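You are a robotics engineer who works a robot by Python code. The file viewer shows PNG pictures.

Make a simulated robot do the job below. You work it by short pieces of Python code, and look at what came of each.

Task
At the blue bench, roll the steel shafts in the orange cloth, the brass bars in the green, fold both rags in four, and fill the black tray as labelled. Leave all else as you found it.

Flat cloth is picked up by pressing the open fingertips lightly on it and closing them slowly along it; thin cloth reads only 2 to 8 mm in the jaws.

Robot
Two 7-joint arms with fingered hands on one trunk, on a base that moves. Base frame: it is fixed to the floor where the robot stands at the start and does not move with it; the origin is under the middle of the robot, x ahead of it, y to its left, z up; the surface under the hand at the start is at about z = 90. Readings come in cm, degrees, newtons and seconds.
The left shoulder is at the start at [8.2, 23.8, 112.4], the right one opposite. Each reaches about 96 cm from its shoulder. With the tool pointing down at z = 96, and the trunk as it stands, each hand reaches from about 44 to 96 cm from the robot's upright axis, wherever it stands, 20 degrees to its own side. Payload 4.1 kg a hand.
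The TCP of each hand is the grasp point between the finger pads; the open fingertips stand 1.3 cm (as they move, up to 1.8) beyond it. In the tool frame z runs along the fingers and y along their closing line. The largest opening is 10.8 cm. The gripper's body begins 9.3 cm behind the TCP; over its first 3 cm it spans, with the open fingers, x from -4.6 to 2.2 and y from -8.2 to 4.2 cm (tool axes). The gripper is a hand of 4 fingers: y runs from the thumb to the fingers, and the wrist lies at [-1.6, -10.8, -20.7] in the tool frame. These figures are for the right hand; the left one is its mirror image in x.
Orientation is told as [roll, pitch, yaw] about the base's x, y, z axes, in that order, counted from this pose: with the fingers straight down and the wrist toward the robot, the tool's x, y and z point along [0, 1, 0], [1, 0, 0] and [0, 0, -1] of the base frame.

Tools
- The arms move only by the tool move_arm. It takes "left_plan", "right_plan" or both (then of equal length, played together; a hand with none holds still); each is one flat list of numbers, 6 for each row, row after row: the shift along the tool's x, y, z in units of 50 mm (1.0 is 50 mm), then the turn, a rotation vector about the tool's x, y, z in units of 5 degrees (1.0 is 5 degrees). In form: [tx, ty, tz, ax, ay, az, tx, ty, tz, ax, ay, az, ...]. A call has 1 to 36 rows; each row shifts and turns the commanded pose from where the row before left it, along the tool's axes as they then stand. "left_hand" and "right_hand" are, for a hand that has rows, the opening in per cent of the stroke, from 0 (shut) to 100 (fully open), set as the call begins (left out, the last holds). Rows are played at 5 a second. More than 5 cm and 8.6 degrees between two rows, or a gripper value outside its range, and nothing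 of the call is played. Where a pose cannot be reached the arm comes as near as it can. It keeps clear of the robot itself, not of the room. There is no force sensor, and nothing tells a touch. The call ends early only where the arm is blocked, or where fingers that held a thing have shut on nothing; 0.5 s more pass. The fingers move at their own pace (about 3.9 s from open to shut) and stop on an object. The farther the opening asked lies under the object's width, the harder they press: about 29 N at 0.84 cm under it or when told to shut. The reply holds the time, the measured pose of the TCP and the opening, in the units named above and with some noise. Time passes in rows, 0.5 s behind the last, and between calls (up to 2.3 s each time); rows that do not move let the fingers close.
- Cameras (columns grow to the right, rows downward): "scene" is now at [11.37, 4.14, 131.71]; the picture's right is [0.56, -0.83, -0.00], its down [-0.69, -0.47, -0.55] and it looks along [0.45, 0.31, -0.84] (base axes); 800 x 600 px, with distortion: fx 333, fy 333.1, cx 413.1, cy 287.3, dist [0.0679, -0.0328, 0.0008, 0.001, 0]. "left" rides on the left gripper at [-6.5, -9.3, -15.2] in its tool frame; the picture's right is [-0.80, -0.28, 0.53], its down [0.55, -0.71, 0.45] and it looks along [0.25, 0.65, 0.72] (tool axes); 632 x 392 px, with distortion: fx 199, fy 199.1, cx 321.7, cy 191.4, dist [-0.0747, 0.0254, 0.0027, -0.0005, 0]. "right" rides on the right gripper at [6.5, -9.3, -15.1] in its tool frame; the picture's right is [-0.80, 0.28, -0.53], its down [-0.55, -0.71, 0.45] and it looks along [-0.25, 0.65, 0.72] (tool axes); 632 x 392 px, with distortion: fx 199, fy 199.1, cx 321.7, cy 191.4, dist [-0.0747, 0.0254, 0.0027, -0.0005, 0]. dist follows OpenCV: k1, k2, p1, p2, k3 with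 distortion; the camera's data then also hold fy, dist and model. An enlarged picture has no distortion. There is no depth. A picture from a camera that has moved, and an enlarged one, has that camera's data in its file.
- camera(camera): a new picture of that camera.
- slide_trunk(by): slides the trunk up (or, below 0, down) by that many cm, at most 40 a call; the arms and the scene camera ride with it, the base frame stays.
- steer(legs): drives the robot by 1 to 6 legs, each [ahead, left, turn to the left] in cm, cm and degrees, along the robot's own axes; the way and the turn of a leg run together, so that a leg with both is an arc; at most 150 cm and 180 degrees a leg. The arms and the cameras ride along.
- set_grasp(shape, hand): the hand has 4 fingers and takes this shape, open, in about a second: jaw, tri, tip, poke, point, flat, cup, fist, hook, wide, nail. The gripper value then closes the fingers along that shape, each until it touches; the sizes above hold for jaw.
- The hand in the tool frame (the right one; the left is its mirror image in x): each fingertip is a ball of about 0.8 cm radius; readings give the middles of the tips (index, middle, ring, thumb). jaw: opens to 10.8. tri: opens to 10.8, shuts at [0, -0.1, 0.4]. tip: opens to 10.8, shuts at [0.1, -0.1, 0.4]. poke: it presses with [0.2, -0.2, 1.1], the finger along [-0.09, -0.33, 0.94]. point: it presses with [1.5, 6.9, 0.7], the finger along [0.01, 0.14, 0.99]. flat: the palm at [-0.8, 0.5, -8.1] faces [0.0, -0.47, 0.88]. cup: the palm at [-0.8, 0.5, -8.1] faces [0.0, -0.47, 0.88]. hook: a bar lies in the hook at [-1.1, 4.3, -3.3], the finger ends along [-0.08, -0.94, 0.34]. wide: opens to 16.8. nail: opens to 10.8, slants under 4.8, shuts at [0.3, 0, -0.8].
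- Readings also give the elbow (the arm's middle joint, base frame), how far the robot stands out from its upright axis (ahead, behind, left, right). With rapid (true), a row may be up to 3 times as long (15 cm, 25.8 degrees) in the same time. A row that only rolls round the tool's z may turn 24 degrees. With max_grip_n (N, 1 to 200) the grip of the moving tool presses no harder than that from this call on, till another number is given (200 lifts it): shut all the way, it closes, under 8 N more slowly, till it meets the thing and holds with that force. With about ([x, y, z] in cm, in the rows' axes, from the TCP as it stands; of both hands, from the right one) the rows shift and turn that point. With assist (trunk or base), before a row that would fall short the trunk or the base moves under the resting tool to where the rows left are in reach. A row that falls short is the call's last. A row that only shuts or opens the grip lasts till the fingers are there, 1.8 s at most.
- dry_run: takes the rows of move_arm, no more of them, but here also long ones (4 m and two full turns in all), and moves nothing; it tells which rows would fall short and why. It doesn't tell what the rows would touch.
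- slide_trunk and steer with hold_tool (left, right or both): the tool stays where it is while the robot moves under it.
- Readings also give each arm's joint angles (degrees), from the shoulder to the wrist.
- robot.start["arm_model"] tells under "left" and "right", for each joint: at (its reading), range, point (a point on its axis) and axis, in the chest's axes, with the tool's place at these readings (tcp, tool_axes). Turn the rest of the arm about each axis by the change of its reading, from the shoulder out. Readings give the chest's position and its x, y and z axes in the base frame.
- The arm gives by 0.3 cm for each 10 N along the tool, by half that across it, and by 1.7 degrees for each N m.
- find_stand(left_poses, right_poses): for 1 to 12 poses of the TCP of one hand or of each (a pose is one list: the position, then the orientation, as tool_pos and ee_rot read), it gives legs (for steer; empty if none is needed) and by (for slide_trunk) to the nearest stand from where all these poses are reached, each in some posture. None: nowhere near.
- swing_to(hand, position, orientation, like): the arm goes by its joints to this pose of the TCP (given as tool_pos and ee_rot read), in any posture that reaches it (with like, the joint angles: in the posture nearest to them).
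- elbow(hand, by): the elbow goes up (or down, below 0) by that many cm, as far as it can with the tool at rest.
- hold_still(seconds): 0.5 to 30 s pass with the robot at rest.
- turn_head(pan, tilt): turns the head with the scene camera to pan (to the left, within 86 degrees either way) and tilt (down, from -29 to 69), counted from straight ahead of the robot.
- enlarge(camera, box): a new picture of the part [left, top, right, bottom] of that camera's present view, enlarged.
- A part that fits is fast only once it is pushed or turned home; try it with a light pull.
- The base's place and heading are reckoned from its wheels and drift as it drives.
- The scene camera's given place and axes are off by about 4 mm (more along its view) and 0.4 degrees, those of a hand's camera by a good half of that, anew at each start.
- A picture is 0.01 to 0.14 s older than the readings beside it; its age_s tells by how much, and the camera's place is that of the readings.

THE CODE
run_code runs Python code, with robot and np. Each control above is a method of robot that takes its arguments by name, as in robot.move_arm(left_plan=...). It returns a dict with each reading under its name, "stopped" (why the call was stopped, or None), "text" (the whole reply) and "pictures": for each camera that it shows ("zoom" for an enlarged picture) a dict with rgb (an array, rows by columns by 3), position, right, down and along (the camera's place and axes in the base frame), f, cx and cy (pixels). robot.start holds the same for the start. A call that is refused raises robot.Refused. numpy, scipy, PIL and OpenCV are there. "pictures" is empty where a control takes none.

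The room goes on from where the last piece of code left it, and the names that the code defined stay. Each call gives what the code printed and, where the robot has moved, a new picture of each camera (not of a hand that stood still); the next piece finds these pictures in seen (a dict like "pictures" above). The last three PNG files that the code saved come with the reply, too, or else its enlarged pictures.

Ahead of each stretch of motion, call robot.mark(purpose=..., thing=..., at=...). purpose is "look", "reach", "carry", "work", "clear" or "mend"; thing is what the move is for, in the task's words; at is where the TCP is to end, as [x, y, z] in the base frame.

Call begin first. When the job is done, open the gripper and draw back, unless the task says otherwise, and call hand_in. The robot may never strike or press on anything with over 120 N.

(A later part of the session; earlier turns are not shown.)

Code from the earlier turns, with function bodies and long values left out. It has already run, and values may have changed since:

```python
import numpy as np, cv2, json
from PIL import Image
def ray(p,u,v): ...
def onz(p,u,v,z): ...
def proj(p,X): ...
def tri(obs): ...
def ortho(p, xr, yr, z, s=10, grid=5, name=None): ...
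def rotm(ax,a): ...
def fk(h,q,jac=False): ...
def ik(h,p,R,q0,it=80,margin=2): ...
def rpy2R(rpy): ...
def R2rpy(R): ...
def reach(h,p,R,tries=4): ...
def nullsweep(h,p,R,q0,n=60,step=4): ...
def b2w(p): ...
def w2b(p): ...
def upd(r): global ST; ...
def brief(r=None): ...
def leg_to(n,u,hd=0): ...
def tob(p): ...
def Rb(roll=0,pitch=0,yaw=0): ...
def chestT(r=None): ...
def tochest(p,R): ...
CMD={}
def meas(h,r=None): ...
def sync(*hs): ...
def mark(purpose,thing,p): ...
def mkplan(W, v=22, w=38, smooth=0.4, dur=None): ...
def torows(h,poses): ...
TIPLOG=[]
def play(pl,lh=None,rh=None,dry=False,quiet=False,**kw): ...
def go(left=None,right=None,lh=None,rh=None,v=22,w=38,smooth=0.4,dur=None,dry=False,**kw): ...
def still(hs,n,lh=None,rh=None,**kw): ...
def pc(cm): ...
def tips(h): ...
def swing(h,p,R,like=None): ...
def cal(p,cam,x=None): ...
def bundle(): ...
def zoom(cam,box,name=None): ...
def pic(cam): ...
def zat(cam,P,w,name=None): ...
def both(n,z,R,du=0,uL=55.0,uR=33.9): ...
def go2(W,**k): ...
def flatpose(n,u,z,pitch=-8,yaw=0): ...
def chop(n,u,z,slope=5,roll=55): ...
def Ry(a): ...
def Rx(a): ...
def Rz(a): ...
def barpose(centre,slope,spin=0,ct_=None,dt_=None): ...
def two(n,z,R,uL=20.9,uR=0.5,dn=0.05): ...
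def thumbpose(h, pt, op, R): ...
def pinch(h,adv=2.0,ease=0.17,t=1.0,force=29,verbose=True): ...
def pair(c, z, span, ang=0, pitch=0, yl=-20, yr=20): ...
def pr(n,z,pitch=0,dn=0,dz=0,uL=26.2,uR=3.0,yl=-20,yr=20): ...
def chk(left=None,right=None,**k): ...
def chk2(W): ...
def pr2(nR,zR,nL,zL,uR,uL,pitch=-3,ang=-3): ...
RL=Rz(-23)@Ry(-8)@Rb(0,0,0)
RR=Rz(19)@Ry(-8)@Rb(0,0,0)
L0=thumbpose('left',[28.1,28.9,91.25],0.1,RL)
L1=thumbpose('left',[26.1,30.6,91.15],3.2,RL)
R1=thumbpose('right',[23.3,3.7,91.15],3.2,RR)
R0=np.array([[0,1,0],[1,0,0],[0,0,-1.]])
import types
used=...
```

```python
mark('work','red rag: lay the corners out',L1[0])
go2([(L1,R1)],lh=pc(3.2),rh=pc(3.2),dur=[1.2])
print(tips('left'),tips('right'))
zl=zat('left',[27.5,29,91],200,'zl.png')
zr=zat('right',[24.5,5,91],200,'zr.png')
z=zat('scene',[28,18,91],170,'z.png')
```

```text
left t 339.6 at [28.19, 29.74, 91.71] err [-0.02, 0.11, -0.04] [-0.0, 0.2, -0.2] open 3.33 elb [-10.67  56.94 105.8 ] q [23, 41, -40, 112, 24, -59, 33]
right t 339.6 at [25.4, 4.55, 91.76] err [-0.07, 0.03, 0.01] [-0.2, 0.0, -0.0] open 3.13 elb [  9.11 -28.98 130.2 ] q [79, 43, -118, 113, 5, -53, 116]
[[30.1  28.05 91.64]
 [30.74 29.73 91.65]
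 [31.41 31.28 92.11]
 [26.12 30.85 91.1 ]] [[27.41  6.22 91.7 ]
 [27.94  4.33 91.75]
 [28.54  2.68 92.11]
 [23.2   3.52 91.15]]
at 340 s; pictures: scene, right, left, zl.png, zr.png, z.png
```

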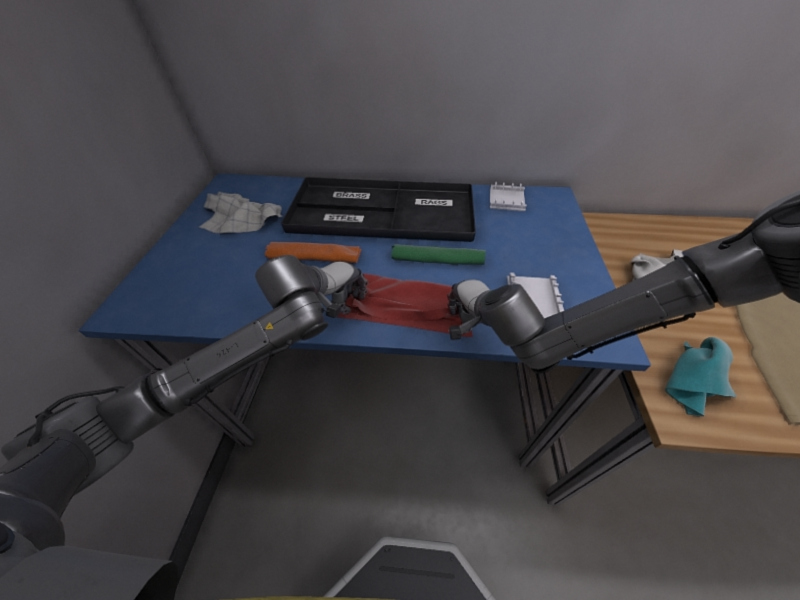

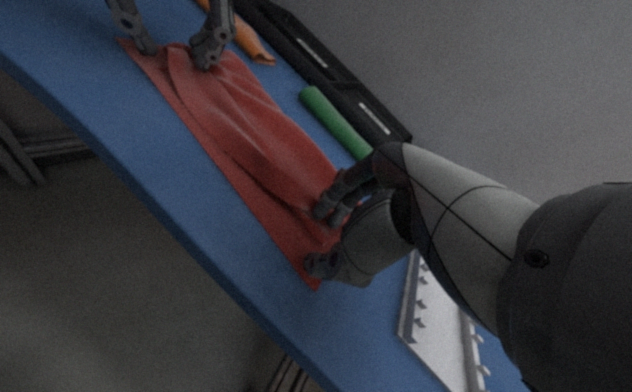

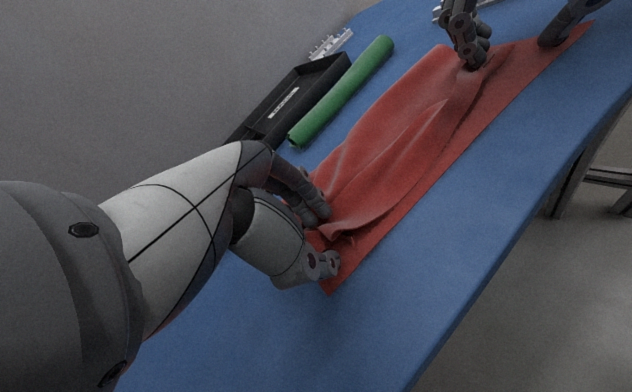

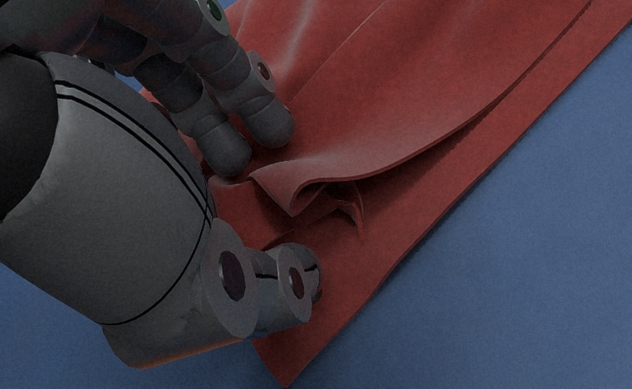

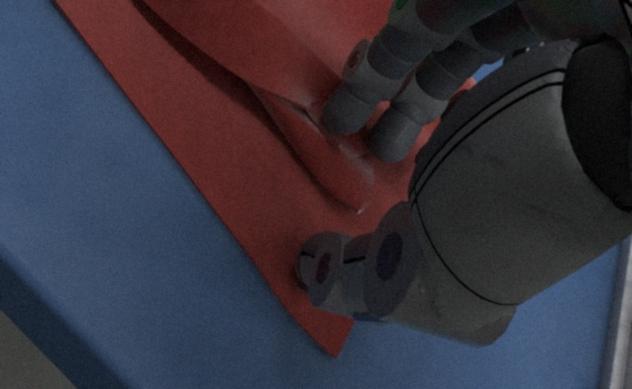

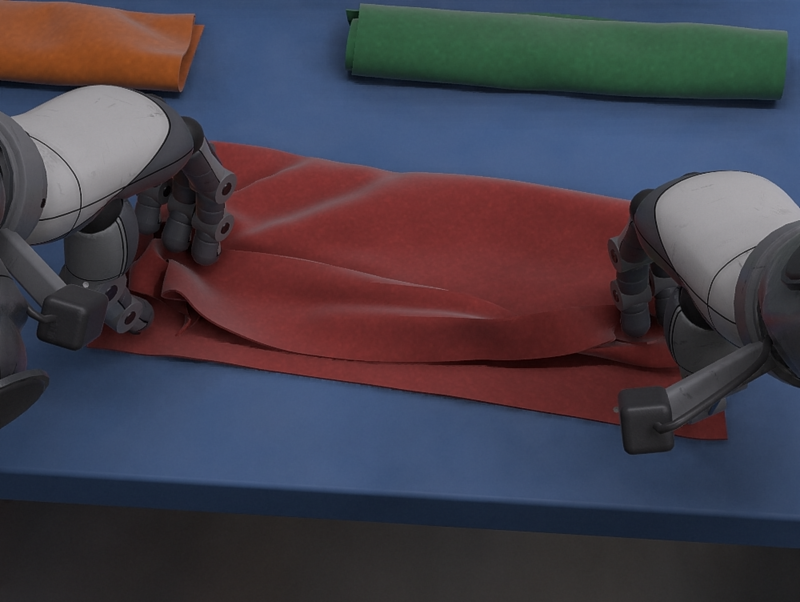

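```python
La=(CMD['left'][0]+[-1.5,2,7],CMD['left'][1]);Ra=(CMD['right'][0]+[-1.5,-2,7],CMD['right'][1])
W=[((CMD['left'][0]+[0,0,2],None),(CMD['right'][0]+[0,0,2],None)),(La,Ra)]
chk2(W)
mark('clear','red rag',La[0])
go2(W,v=14)
zl=zat('left',[28,28,91],160,'zl.png')
zr=zat('right',[26,6,91],160,'zr.png')
z=zat('scene',[28,18,91],170,'z.png')
```

```text
left t 341.2 at [26.66, 31.68, 98.74] err [-0.05, 0.05, -0.01] [-0.1, 0.1, -0.2] open 3.33 elb [-10.41  60.11 109.  ] q [25, 47, -36, 122, 30, -66, 35]
right t 341.2 at [23.95, 2.5, 98.77] err [-0.02, -0.02, 0.02] [-0.3, -0.1, -0.0] open 3.09 elb [  7.76 -31.91 136.  ] q [86, 51, -118, 124, 9, -55, 114]
at 341 s; pictures: scene, right, left, zl.png, zr.png, z.png
```

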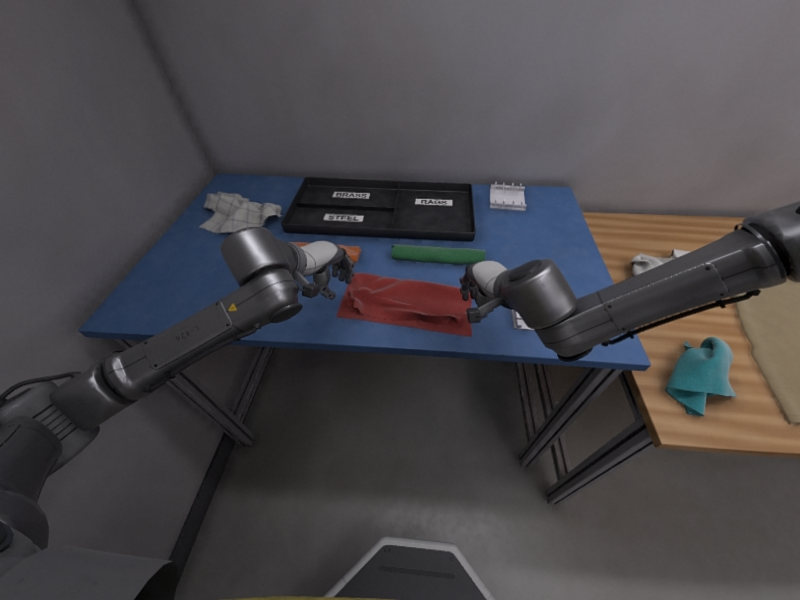

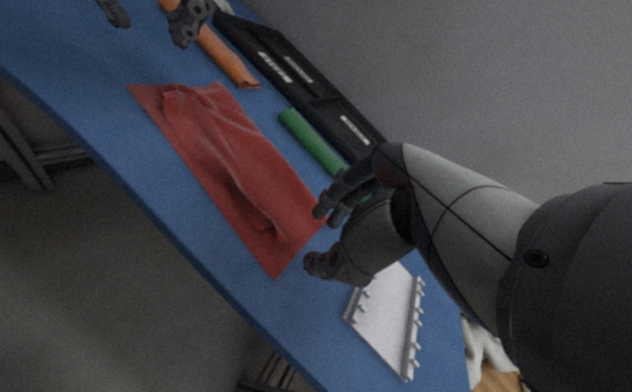

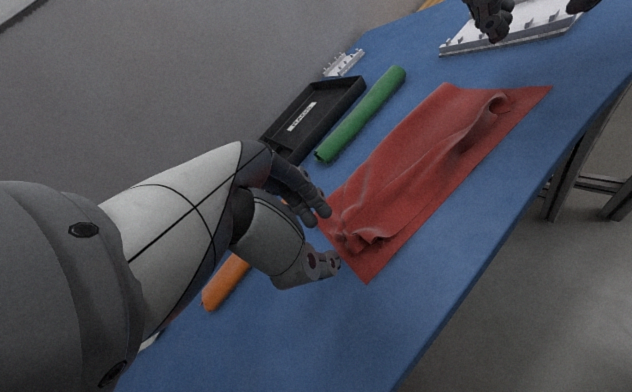

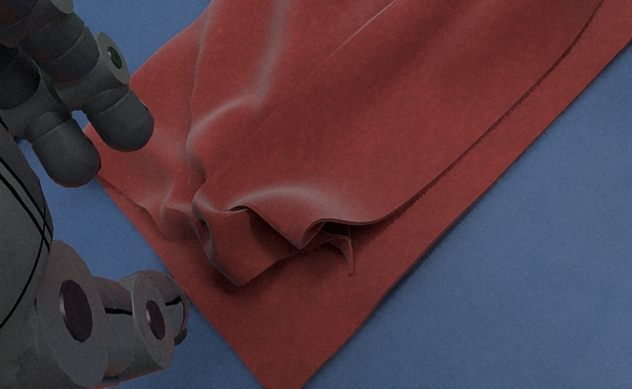

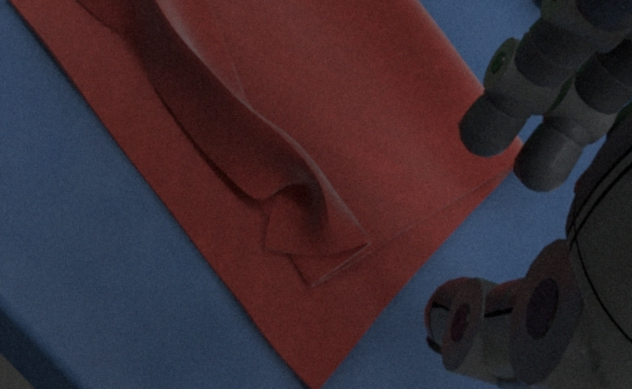

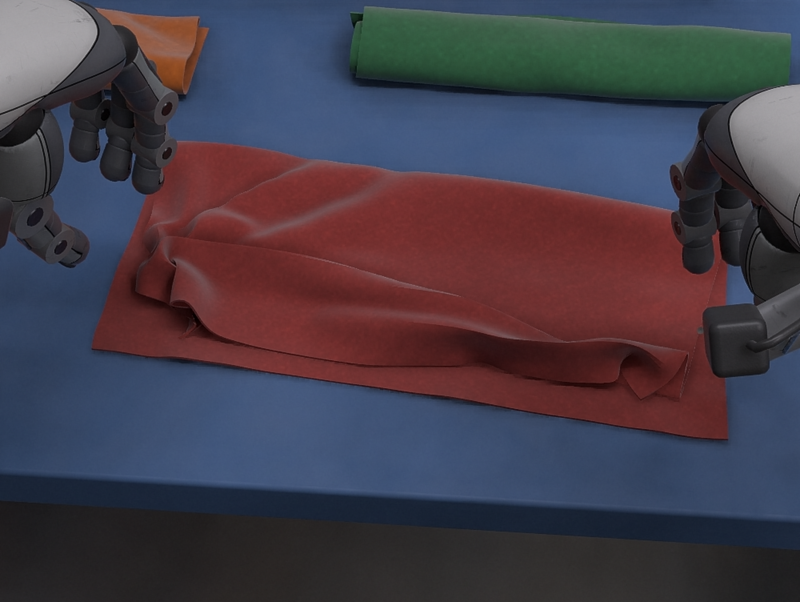

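```python
a=zat('scene',[28,28,91],70)
b=zat('scene',[25.5,6,91],70)
Image.fromarray(a['rgb']).save('a.png');Image.fromarray(b['rgb']).save('b.png')
z=zat('scene',[28,18,91],170)
ortho(z,(18,44),(-2,38),90.5,s=25,grid=2,name='o.png')
```

```text
at 341 s; pictures: a.png, b.png, o.png
```

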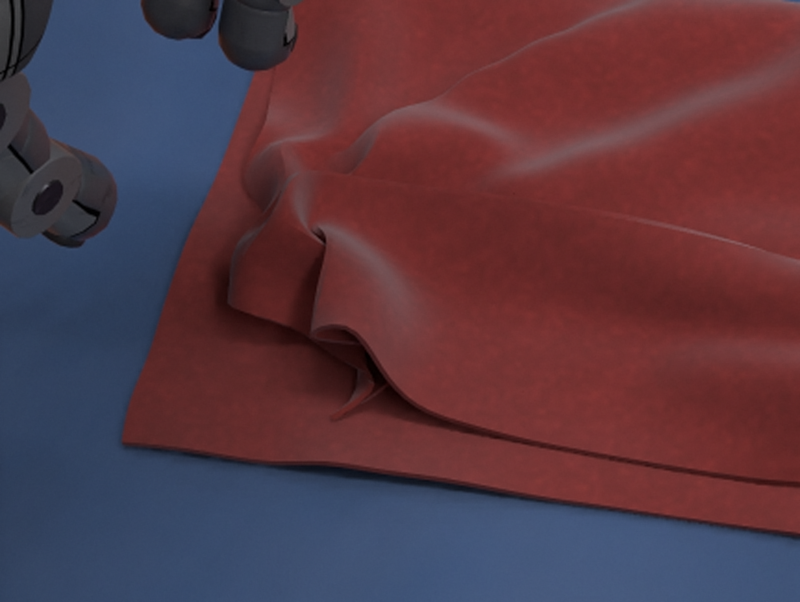

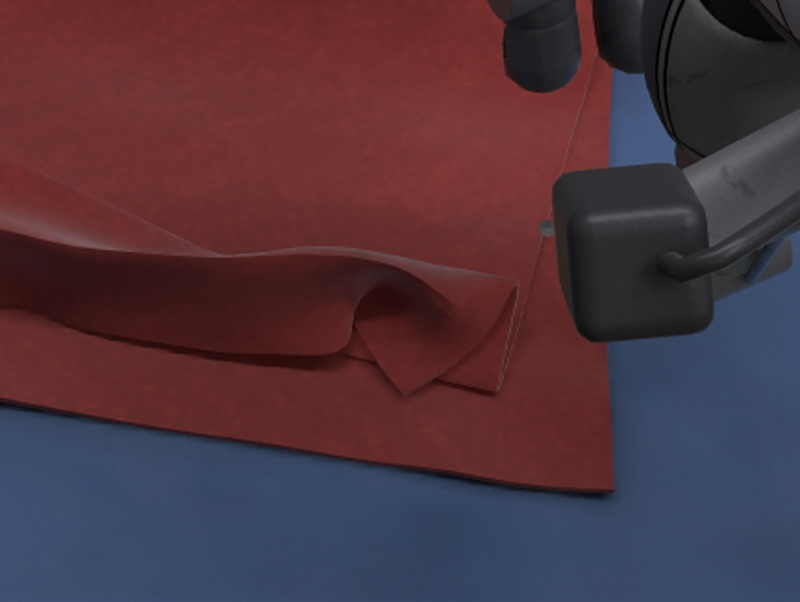

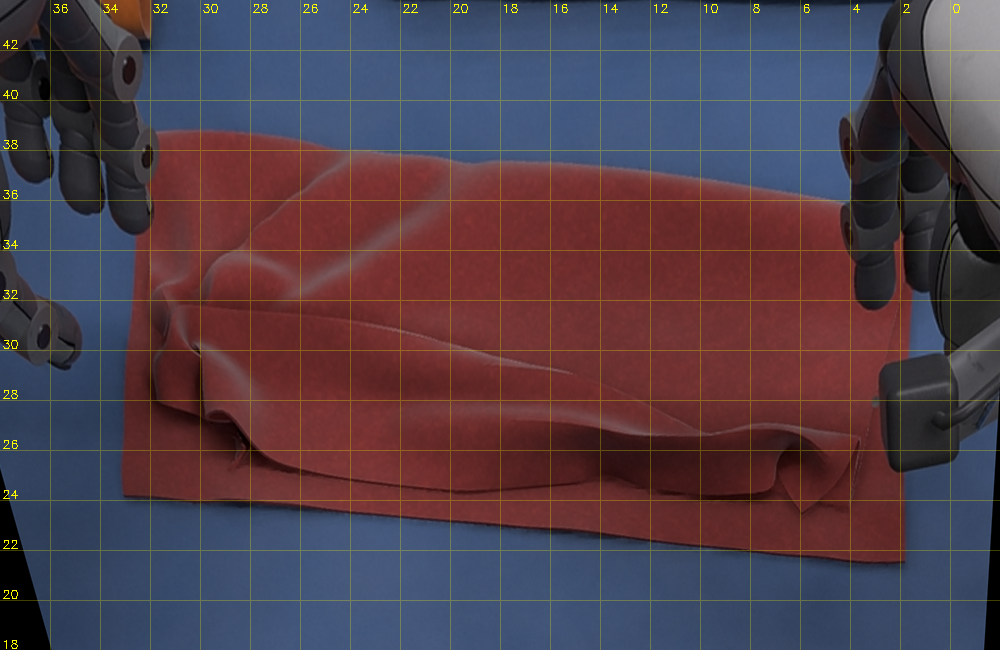

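```python
c=zat('left',[28,28.5,91],105,'c.png')
d=zat('right',[25.5,6,91],105,'d.png')
e=zat('left',[25.5,6,91],105,'e.png')
```

```text
at 341 s; pictures: c.png, d.png, e.png
```

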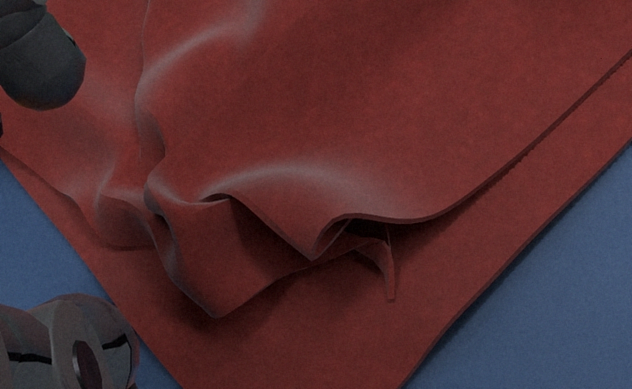

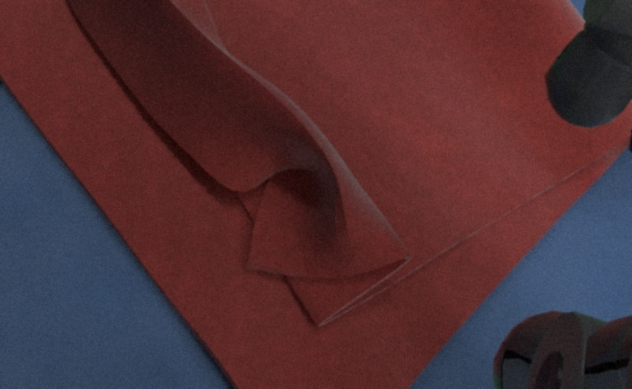

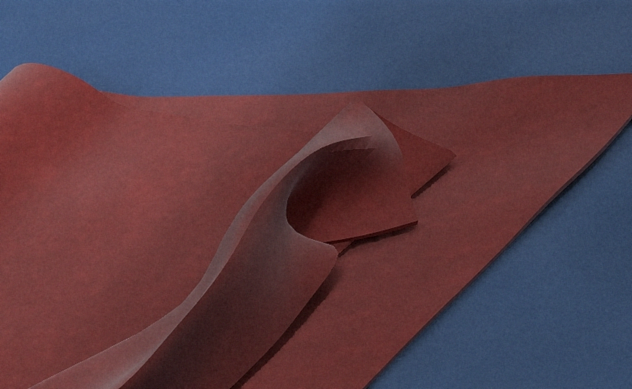

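```python
for nm,pa,pc_ in [('spike',(335,418),(391,300)),('P1',(312,335),(313,260)),('P2',(229,303),(215,318)),('P3',(325,237),(228,196)),('arch',(348,328),(342,216)),('edge low',(425,412),(432,218))]:
    print(nm,tri([(a,*pa),(c,*pc_)]))
for nm,pb,pd,pe in [('corner',(407,397),(247,270),(417,224)),('Zfront',(498,391),(319,325),(454,155)),('apex',(517,284),(409,259),(362,103)),('arch',(385,280),(300,171),(300,170)),('edge',(345,350),(240,192),(338,250))]:
    print(nm,tri([(b,*pb),(d,*pd),(e,*pe)]))
print(onz(a,123,441,90.2),onz(b,612,491,90.2))
```

```text
spike (array([25.94, 29.14, 89.43]), [0.04, 0.04])
P1 (array([26.84, 29.58, 91.07]), [0.02, 0.02])
P2 (array([28.5 , 31.89, 89.85]), [0.0, 0.0])
P3 (array([29.06, 29.7 , 91.57]), [0.03, 0.03])
arch (array([26.37, 28.59, 92.02]), [0.0, 0.0])
edge low (array([26.37, 27.28, 89.35]), [0.01, 0.01])
corner (array([23.83,  5.81, 89.93]), [0.01, 0.09, 0.08])
Zfront (array([24.05,  3.98, 90.1 ]), [0.02, 0.07, 0.09])
apex (array([25.85,  3.69, 91.27]), [0.03, 0.05, 0.03])
arch (array([25.37,  6.48, 91.75]), [0.06, 0.32, 0.31])
edge (array([24.6 ,  7.1 , 90.37]), [0.02, 0.04, 0.06])
[24.45 33.15 90.2 ] [21.75  1.79 90.2 ]
at 341 s; pictures: none, as the robot has not moved
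```

```python
rows=sorted([(op,h,np.array(t)) for h,s,op,t in TIPLOG if s=='jaw' and op>1.5],key=lambda t:t[0])
last=-9
for op,h,t in rows:
    if op-last>0.25: print(op,h,t.tolist());last=op
print({h:[j['range'] for j in robot.start['arm_model'][h]['joints']] if 'joints' in robot.start['arm_model'][h] else robot.start['arm_model'][h].keys() for h in ('left','right')})
```

```text
1.56 right [[0.84, 1.63, 0.4], [-1.01, 1.47, 0.4], [-2.84, 1.21, 0.04], [-0.03, -1.63, 0.24]]
1.97 right [[0.84, 1.63, 0.4], [-0.83, 1.83, 0.37], [-2.8, 1.81, 0.06], [-0.11, -1.86, 0.31]]
2.24 right [[0.76, 1.82, 0.42], [-0.91, 1.84, 0.41], [-2.72, 1.79, -0.02], [0.04, -1.79, 0.25]]
2.65 left [[-0.75, 1.99, 0.46], [1.02, 2.0, 0.43], [2.73, 2.09, 0.01], [0.11, -2.21, 0.29]]
2.92 right [[0.91, 2.22, 0.43], [-1.03, 2.25, 0.35], [-2.76, 2.29, 0.09], [-0.08, -2.18, 0.27]]
3.26 right [[0.92, 2.24, 0.43], [-0.98, 2.35, 0.42], [-2.66, 2.4, -0.03], [-0.13, -2.35, 0.28]]
3.6 right [[0.78, 2.47, 0.37], [-1.01, 2.52, 0.37], [-2.83, 2.63, 0.16], [-0.23, -2.6, 0.4]]
3.91 left [[-0.91, 2.66, 0.39], [1.01, 2.67, 0.42], [2.73, 2.85, 0.07], [0.14, -2.81, 0.28]]
{'left': dict_keys(['at', 'range', 'point', 'axis', 'slides', 'tcp', 'tool_axes']), 'right': dict_keys(['at', 'range', 'point', 'axis', 'slides', 'tcp', 'tool_axes'])}
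at 341 s; pictures: none, as the robot has not moved
```

```python
def tp(h,pt,op,yaw,pitch,roll=0):
    Rr=Rz(yaw)@Ry(pitch)@Rx(roll)@Rb(0,0,0)
    sx=1 if h=='left' else -1
    tx=np.interp(op,[0,3.3,10.8],[-0.1,0.13,0.7])*sx
    return np.array(pt,float)-Rr@np.array([tx,-(op/2+0.74),0.27]),Rr
A=(tp('left',[25.7,27.7,93.4],6.8,-22,-14),tp('right',[24.7,5.2,93.4],6.8,17,-14))
B=(tp('left',[25.7,27.7,91.2],6.8,-22,-14),tp('right',[24.7,5.2,91.3],6.8,17,-14))
C=(tp('left',[25.4,32.0,91.1],6.8,-22,-14),tp('right',[22.9,3.0,91.1],6.8,17,-14))
D=(tp('left',[25.4,32.0,91.1],6.8,-22,-1),tp('right',[22.9,3.0,91.1],6.8,15,-1))
E=(tp('left',[25.4,32.0,91.1],10.8,-14,-1),tp('right',[22.9,3.0,91.1],10.8,4,-1))
chk2([A,B,C,D,E])
mark('reach','red rag: top corners',A[0][0])
go2([A],lh=pc(6.8),rh=pc(6.8),dur=[1.2])
print(tips('left'),tips('right'))
zl=zat('left',[26,28.5,91.5],130,'zl.png')
zr=zat('right',[24.5,5,91.5],130,'zr.png')
z=zat('scene',[28,18,91],170,'z.png')
```

```text
left t 343.2 at [29.23, 25.87, 94.65] err [0.02, 0.01, -0.01] [0.1, 0.2, -0.1] open 6.66 elb [ -9.97  54.52 104.  ] q [24, 37, -40, 114, 16, -60, 37]
right t 343.2 at [28.34, 6.77, 94.63] err [-0.03, 0.04, -0.03] [-0.1, 0.2, 0.2] open 6.73 elb [  9.72 -27.7  130.4 ] q [80, 42, -116, 111, 4, -57, 118]
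[[32.78 23.52 95.24]
 [33.44 25.29 95.27]
 [34.02 26.96 95.63]
 [25.63 27.78 93.41]] [[32.1   8.8  95.17]
 [32.65  7.02 95.19]
 [33.05  5.28 95.57]
 [24.6   5.22 93.32]]
at 343 s; pictures: scene, right, left, zl.png, zr.png, z.png
```

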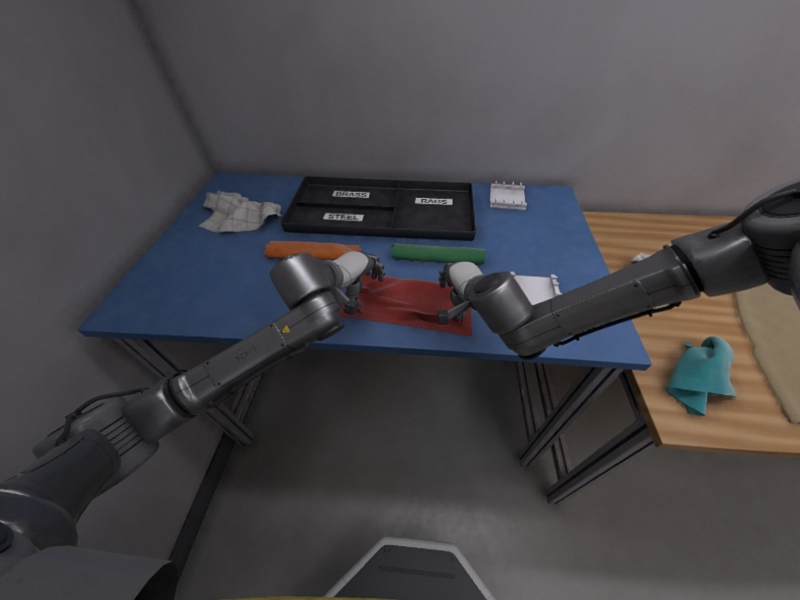

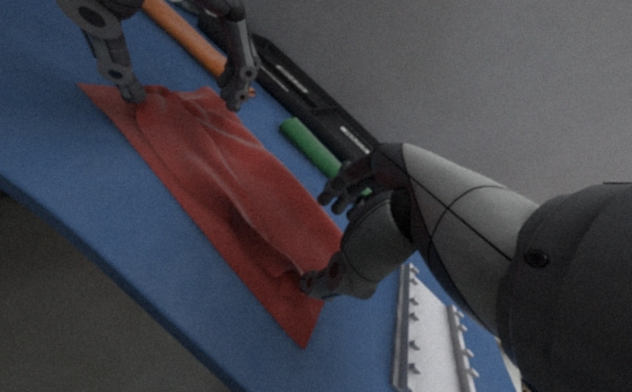

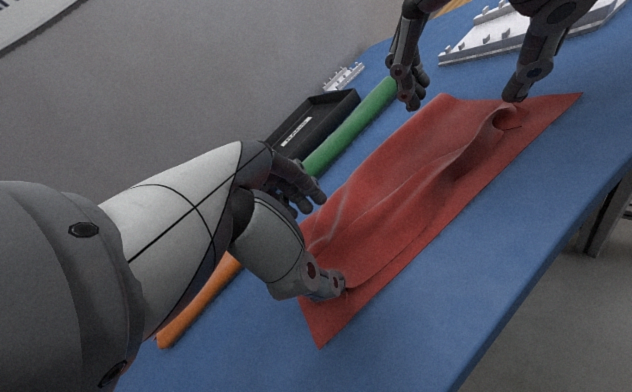

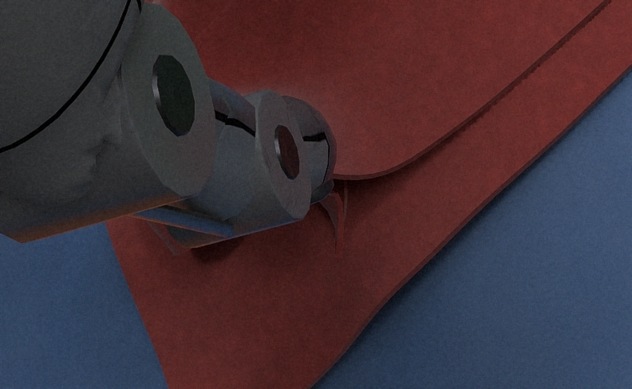

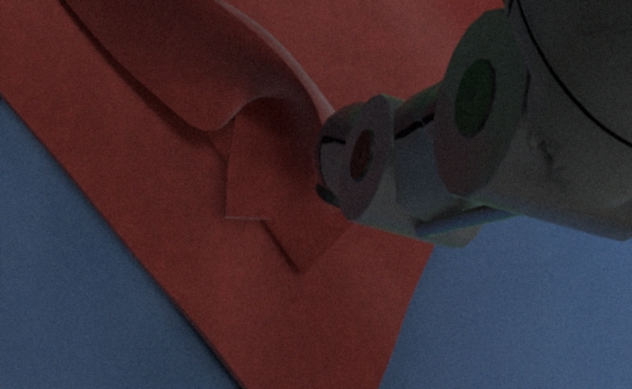

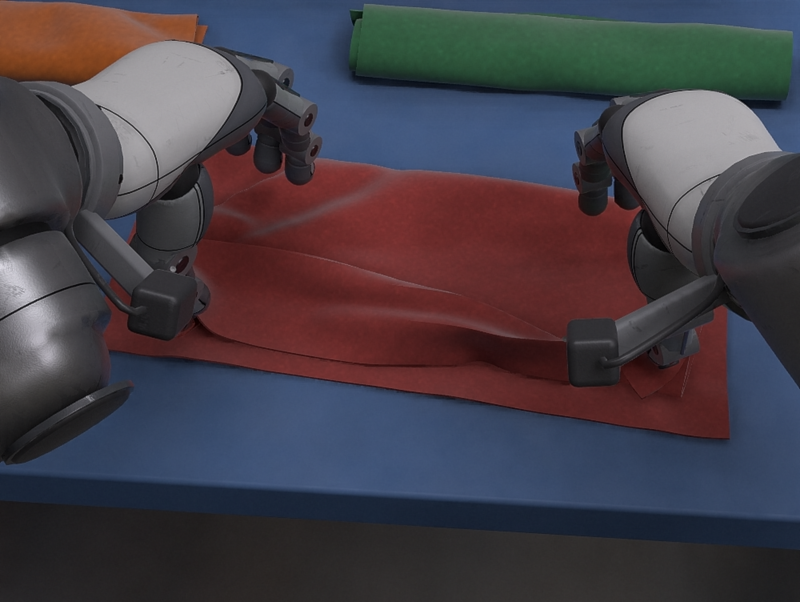

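```python
print(tri([(a,335,418),(c,391,300),(zl,337,252)]), onz(zl,337,252,90.3),onz(zl,345,185,90.8))
mark('work','red rag: draw the top corners out',C[0][0])
go2([B],dur=[0.7])
print(tips('left')[3],tips('right')[3])
zl=zat('left',[26,28.5,91.5],130,'zl.png')
zr=zat('right',[24.5,5,91.5],130,'zr.png')
```

```text
(array([25.82, 29.16, 89.68]), [0.1, 0.05, 0.11]) [25.51 29.09 90.3 ] [25.98 28.1  90.8 ]
left t 345.2 at [29.2, 25.91, 92.48] err [-0.01, 0.06, 0.02] [0.0, 0.1, -0.1] open 6.66 elb [-10.84  54.06 103.4 ] q [22, 36, -41, 111, 14, -57, 36]
right t 345.2 at [28.35, 6.77, 92.54] err [-0.02, 0.03, -0.02] [-0.1, 0.2, 0.2] open 6.73 elb [  9.74 -27.29 128.9 ] q [78, 40, -116, 108, 1, -56, 120]
[25.6  27.82 91.23] [24.61  5.21 91.23]
at 345 s; pictures: scene, right, left, zl.png, zr.png
```

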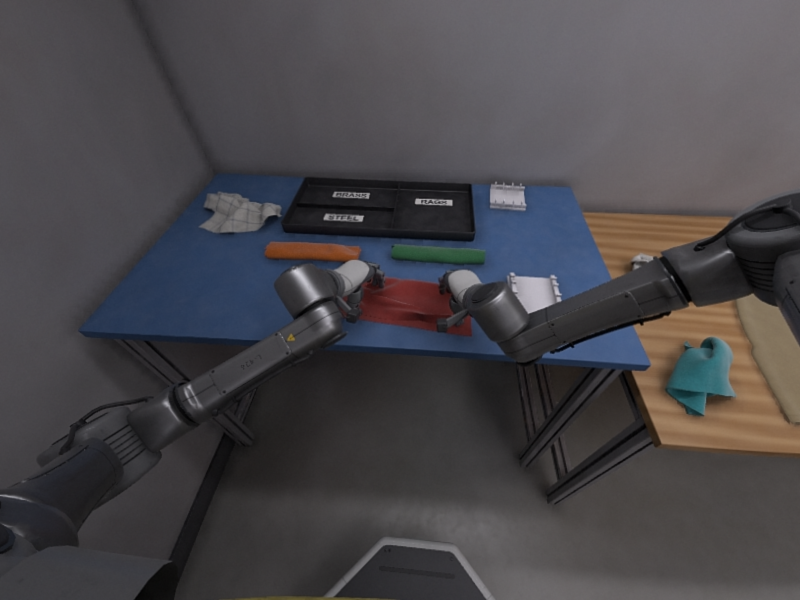

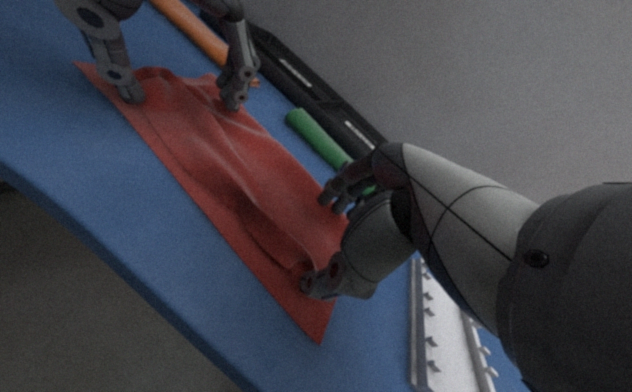

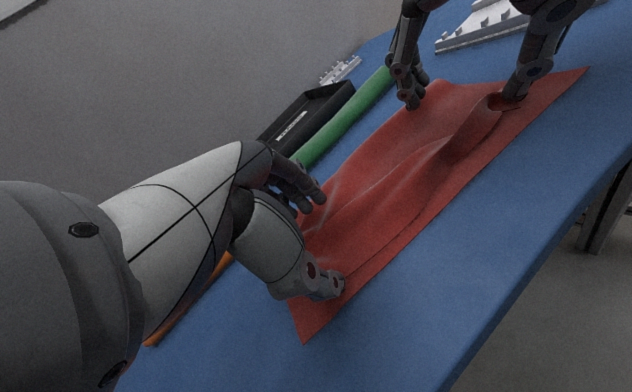

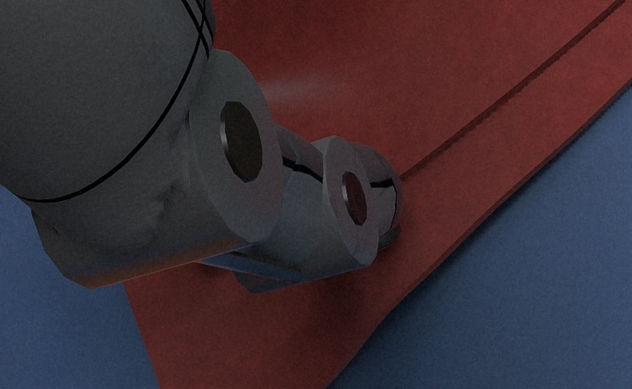

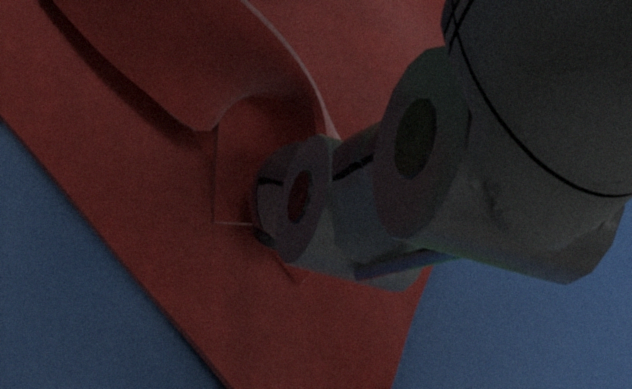

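```python
B2=(tp('left',[25.7,27.9,91.1],6.8,-22,-14),tp('right',[24.6,5.1,91.12],6.8,17,-14))
C=(tp('left',[25.45,31.9,91.08],6.8,-22,-14),tp('right',[22.95,3.0,91.08],6.8,17,-14))
go2([B2,C],dur=[0.2,1.2],smooth=0.2)
print(tips('left')[3],tips('right')[3])
zl=zat('left',[26.5,30.5,91.],160,'zl.png')
zr=zat('right',[24.5,5,91.],160,'zr.png')
z=zat('scene',[28,18,91],170,'z.png')
```

```text
left t 347.4 at [28.95, 30.1, 92.35] err [-0.02, 0.04, 0.01] [0.0, 0.1, -0.1] open 6.66 elb [-12.47  56.88 104.7 ] q [20, 40, -38, 112, 18, -54, 34]
right t 347.4 at [26.55, 4.67, 92.34] err [-0.06, 0.14, -0.0] [-0.1, 0.2, 0.1] open 6.63 elb [  8.61 -29.56 128.6 ] q [76, 44, -116, 112, -2, -57, 120]
[25.35 32.01 91.1 ] [22.99  3.14 91.07]
at 347 s; pictures: scene, right, left, zl.png, zr.png, z.png
```

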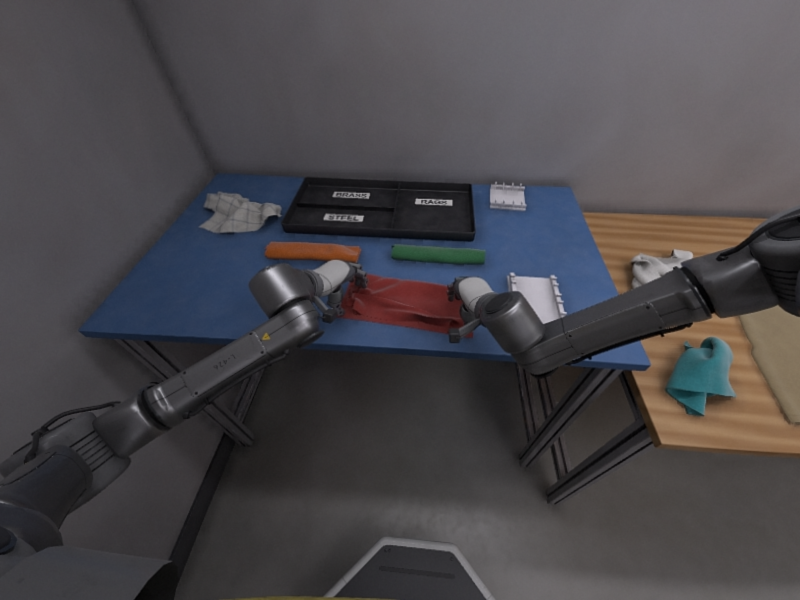

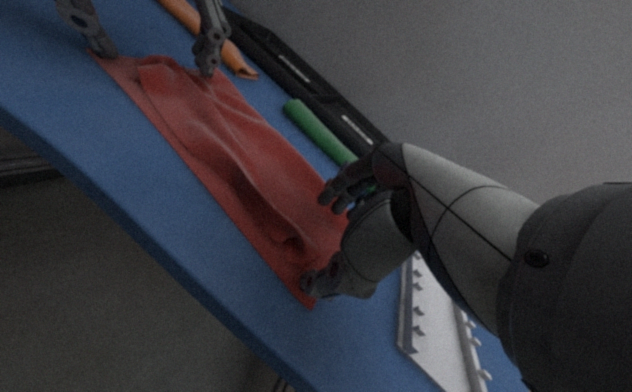

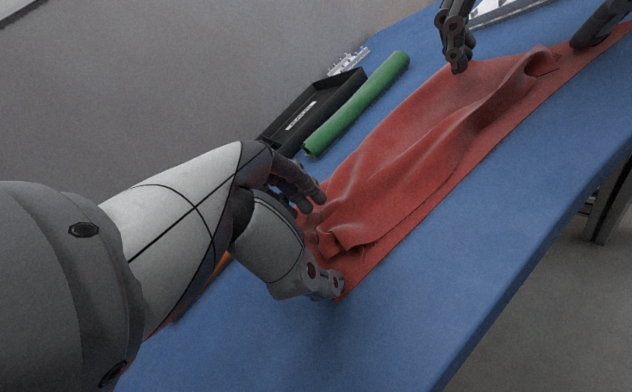

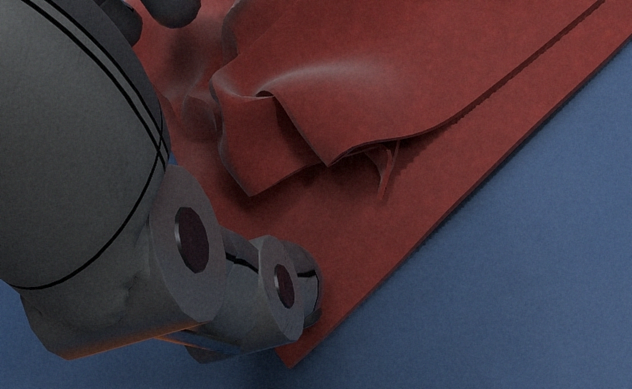

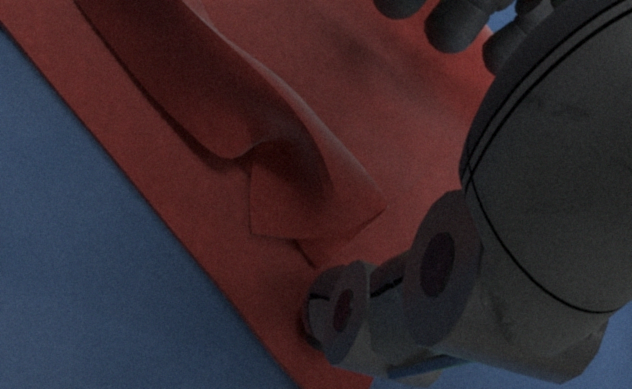

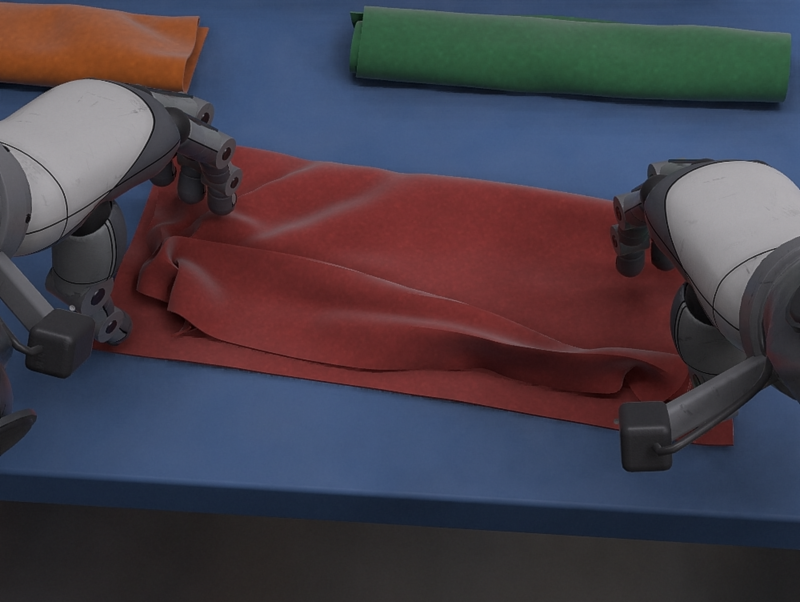

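```python
for nm,pt,zz in [('spike tip',(382,200),90.25),('spike base',(385,155),90.5),('P1',(328,165),90.9),('P2',(248,195),90.4),('bottom corner',(291,367),90.2)]: print(nm,onz(zl,*pt,zz))
for nm,pt,zz in [('corner',(250,235),90.3),('apex',(385,208),91.2),('Zfront',(315,268),90.3),('edge',(228,158),90.4)]: print(nm,onz(zr,*pt,zz))
c=zat('left',[26.3,29.8,90.5],70,'c.png')
d=zat('right',[24.3,5.2,90.5],70,'d.png')
```

```text
spike tip [25.46 29.55 90.25]
spike base [26.01 28.77 90.5 ]
P1 [26.69 29.84 90.9 ]
P2 [28.36 31.86 90.4 ]
bottom corner [24.45 33.32 90.2 ]
corner [22.9   5.51 90.3 ]
apex [25.37  3.46 91.2 ]
Zfront [23.46  3.9  90.3 ]
edge [23.89  7.01 90.4 ]
at 347 s; pictures: c.png, d.png
```

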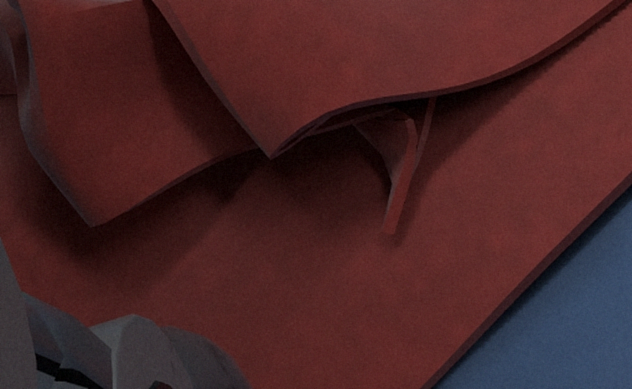

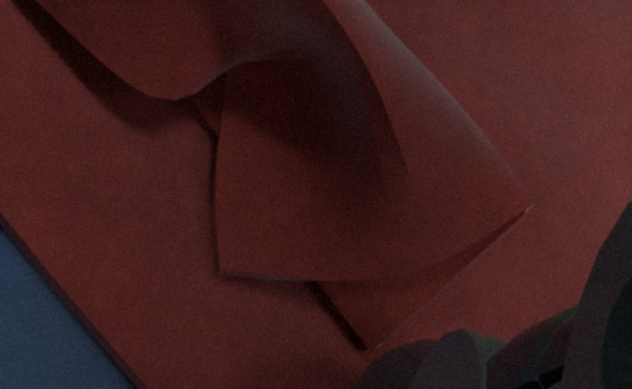

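```python
def LR(l,r,op=6.8,pl=-14,yl=-22,yr=20): return (tp('left',l,op,yl,pl),tp('right',r,op,yr,pl))
W=[LR([25.3,31.8,92.6],[22.9,3.1,92.6]),LR([25.65,28.9,92.6],[23.5,5.1,92.6]),LR([25.65,28.9,90.82],[23.5,5.1,90.86])]
chk2(W)
mark('mend','red rag: top corners',W[-1][0][0])
go2(W,dur=[0.3,0.4,0.5],smooth=0.3)
print(tips('left')[3],tips('right')[3])
W=[LR([25.3,32.2,90.82],[22.6,2.3,90.86])]
go2(W,dur=[1.2],smooth=0.2)
print(tips('left')[3],tips('right')[3])
zl=zat('left',[26.5,30.5,91.],160,'zl.png')
zr=zat('right',[24.5,5,91.],160,'zr.png')
z=zat('scene',[28,18,91],170,'z.png')
```

```text
left t 349.5 at [29.09, 27.02, 92.3] err [-0.07, -0.03, 0.22] [0.2, 0.1, -0.1] open 6.63 elb [-11.18  55.01 104.  ] q [22, 37, -41, 111, 15, -56, 36]
right t 349.5 at [27.0, 6.9, 92.31] err [-0.07, 0.08, 0.19] [-0.3, 0.2, -0.0] open 6.77 elb [  9.47 -27.84 128.6 ] q [77, 41, -117, 109, -1, -55, 119]
[25.49 28.94 91.06] [23.52  5.18 91.05]
left t 351.4 at [28.79, 30.09, 92.26] err [-0.03, -0.27, 0.18] [-0.1, 0.3, 0.1] open 6.73 elb [-12.48  57.2  104.9 ] q [20, 41, -39, 112, 18, -53, 35]
right t 351.4 at [26.2, 4.21, 92.37] err [0.02, 0.18, 0.25] [0.1, 0.1, -0.3] open 7.0 elb [  8.37 -30.32 129.  ] q [76, 45, -117, 112, -4, -54, 119]
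[25.43 31.94 91.03] [22.5   2.43 91.03]
at 351 s; pictures: scene, right, zl.png, zr.png, z.png
```

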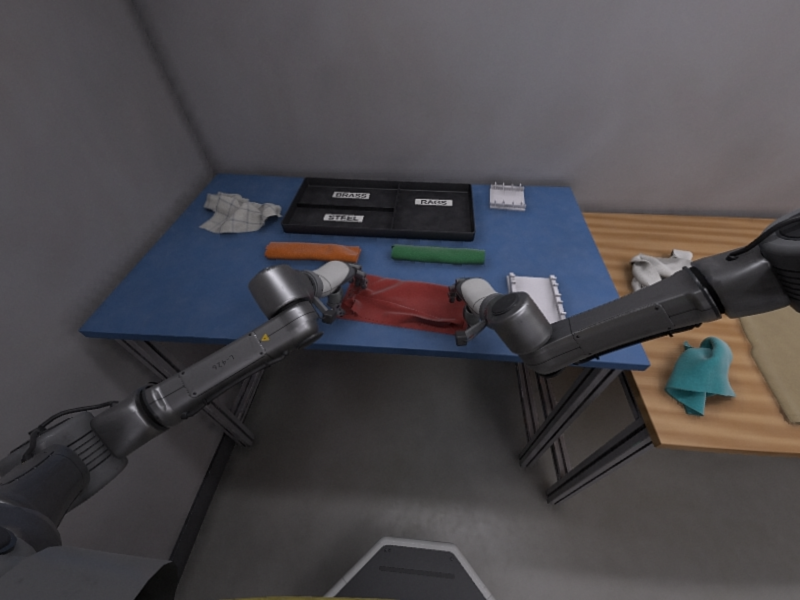

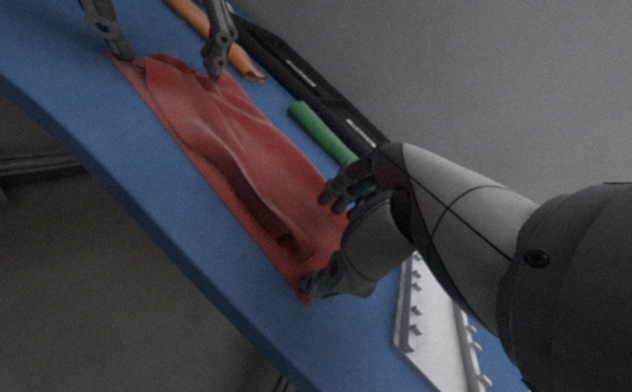

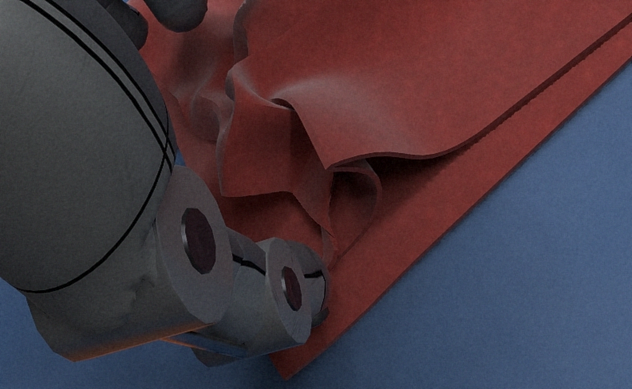

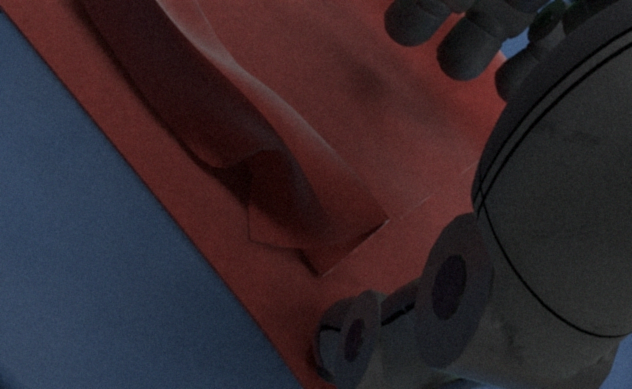

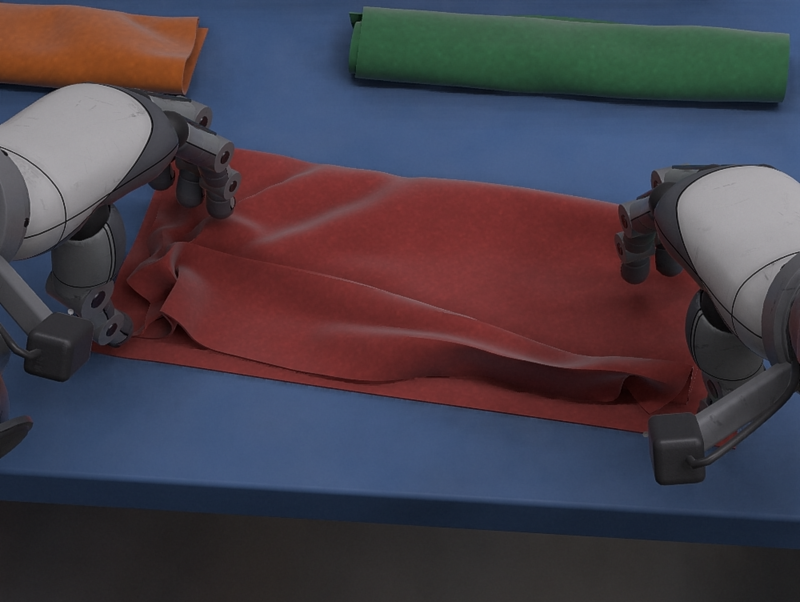

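```python
c=zat('left',[26.3,30.2,90.5],90,'c.png')
a=zat('scene',[26.5,29,91],55,'a.png')
e=zat('left',[24,5,91],70,'e.png')
for nm,pt,zz in [('corner',(250,241),90.3),('apex',(388,221),91.2),('Zfront',(322,275),90.3),('edge',(218,167),90.4),('bedge',(200,263),90.2),('bedge',(290,372),90.2)]: print(nm,onz(zr,*pt,zz))
for nm,pt,zz in [('tip',(330,280),90.25),('P1',(328,168),90.9),('P2',(222,195),90.4),('bottom corner',(287,380),90.2)]: print(nm,onz(zl,*pt,zz))
```

```text
corner [22.69  5.38 90.3 ]
apex [25.2   3.31 91.2 ]
Zfront [23.44  3.65 90.3 ]
edge [23.36  7.05 90.4 ]
bedge [21.51  5.83 90.2 ]
bedge [21.29  2.97 90.2 ]
tip [25.13 31.56 90.25]
P1 [26.68 29.91 90.9 ]
P2 [29.08 32.42 90.4 ]
bottom corner [24.35 33.52 90.2 ]
at 351 s; pictures: c.png, a.png, e.png
```

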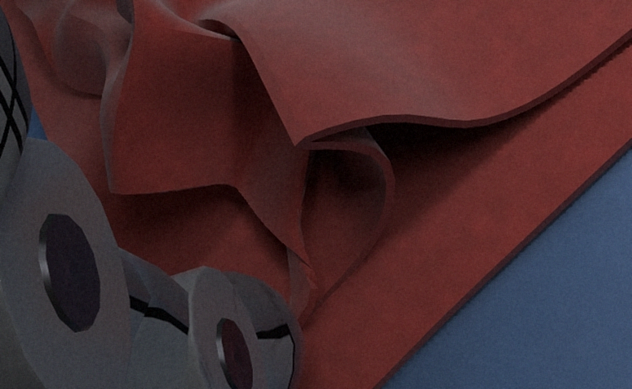

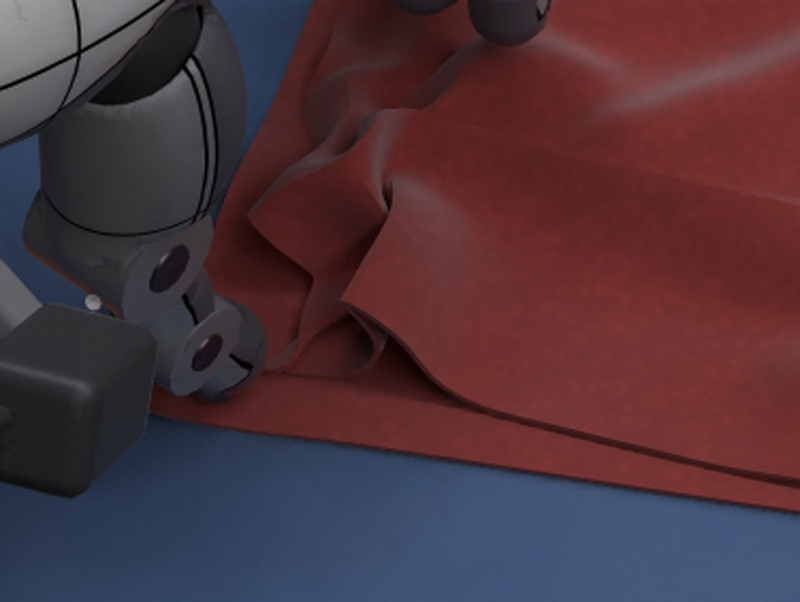

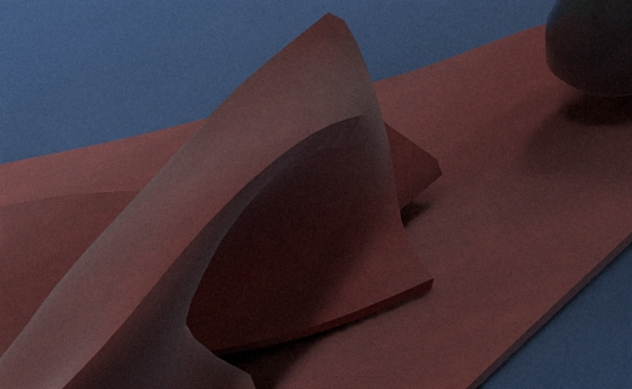

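```python
X,er=tri([(zr,250,241),(e,433,283)]);print(X,er)
n0,u0=X[0]+0.1,X[1]-0.05
Wr=[tp('right',q,6.8,20,-14) for q in ([22.5,2.6,92.3],[n0,u0+0.1,92.3],[n0,u0,90.8])]
mark('mend','red rag: right top corner',Wr[-1][0])
go(right=Wr,dur=[0.3,0.4,0.5],smooth=0.3)
print(tips('right')[3])
zr=zat('right',[23.5,5,91.],100,'zr.png')
e=zat('left',[24,5,91],70,'e.png')
```

```text
[22.98  5.35 90.02] [0.07, 0.07]
right t 353.5 at [26.56, 7.1, 92.33] err [-0.1, 0.08, 0.27] [-0.4, 0.4, -0.0] open 6.9 elb [  9.5  -27.74 128.59] q [77, 41, -117, 110, -1, -56, 119]
[22.86  5.3  91.02]
at 354 s; pictures: scene, right, zr.png, e.png
```

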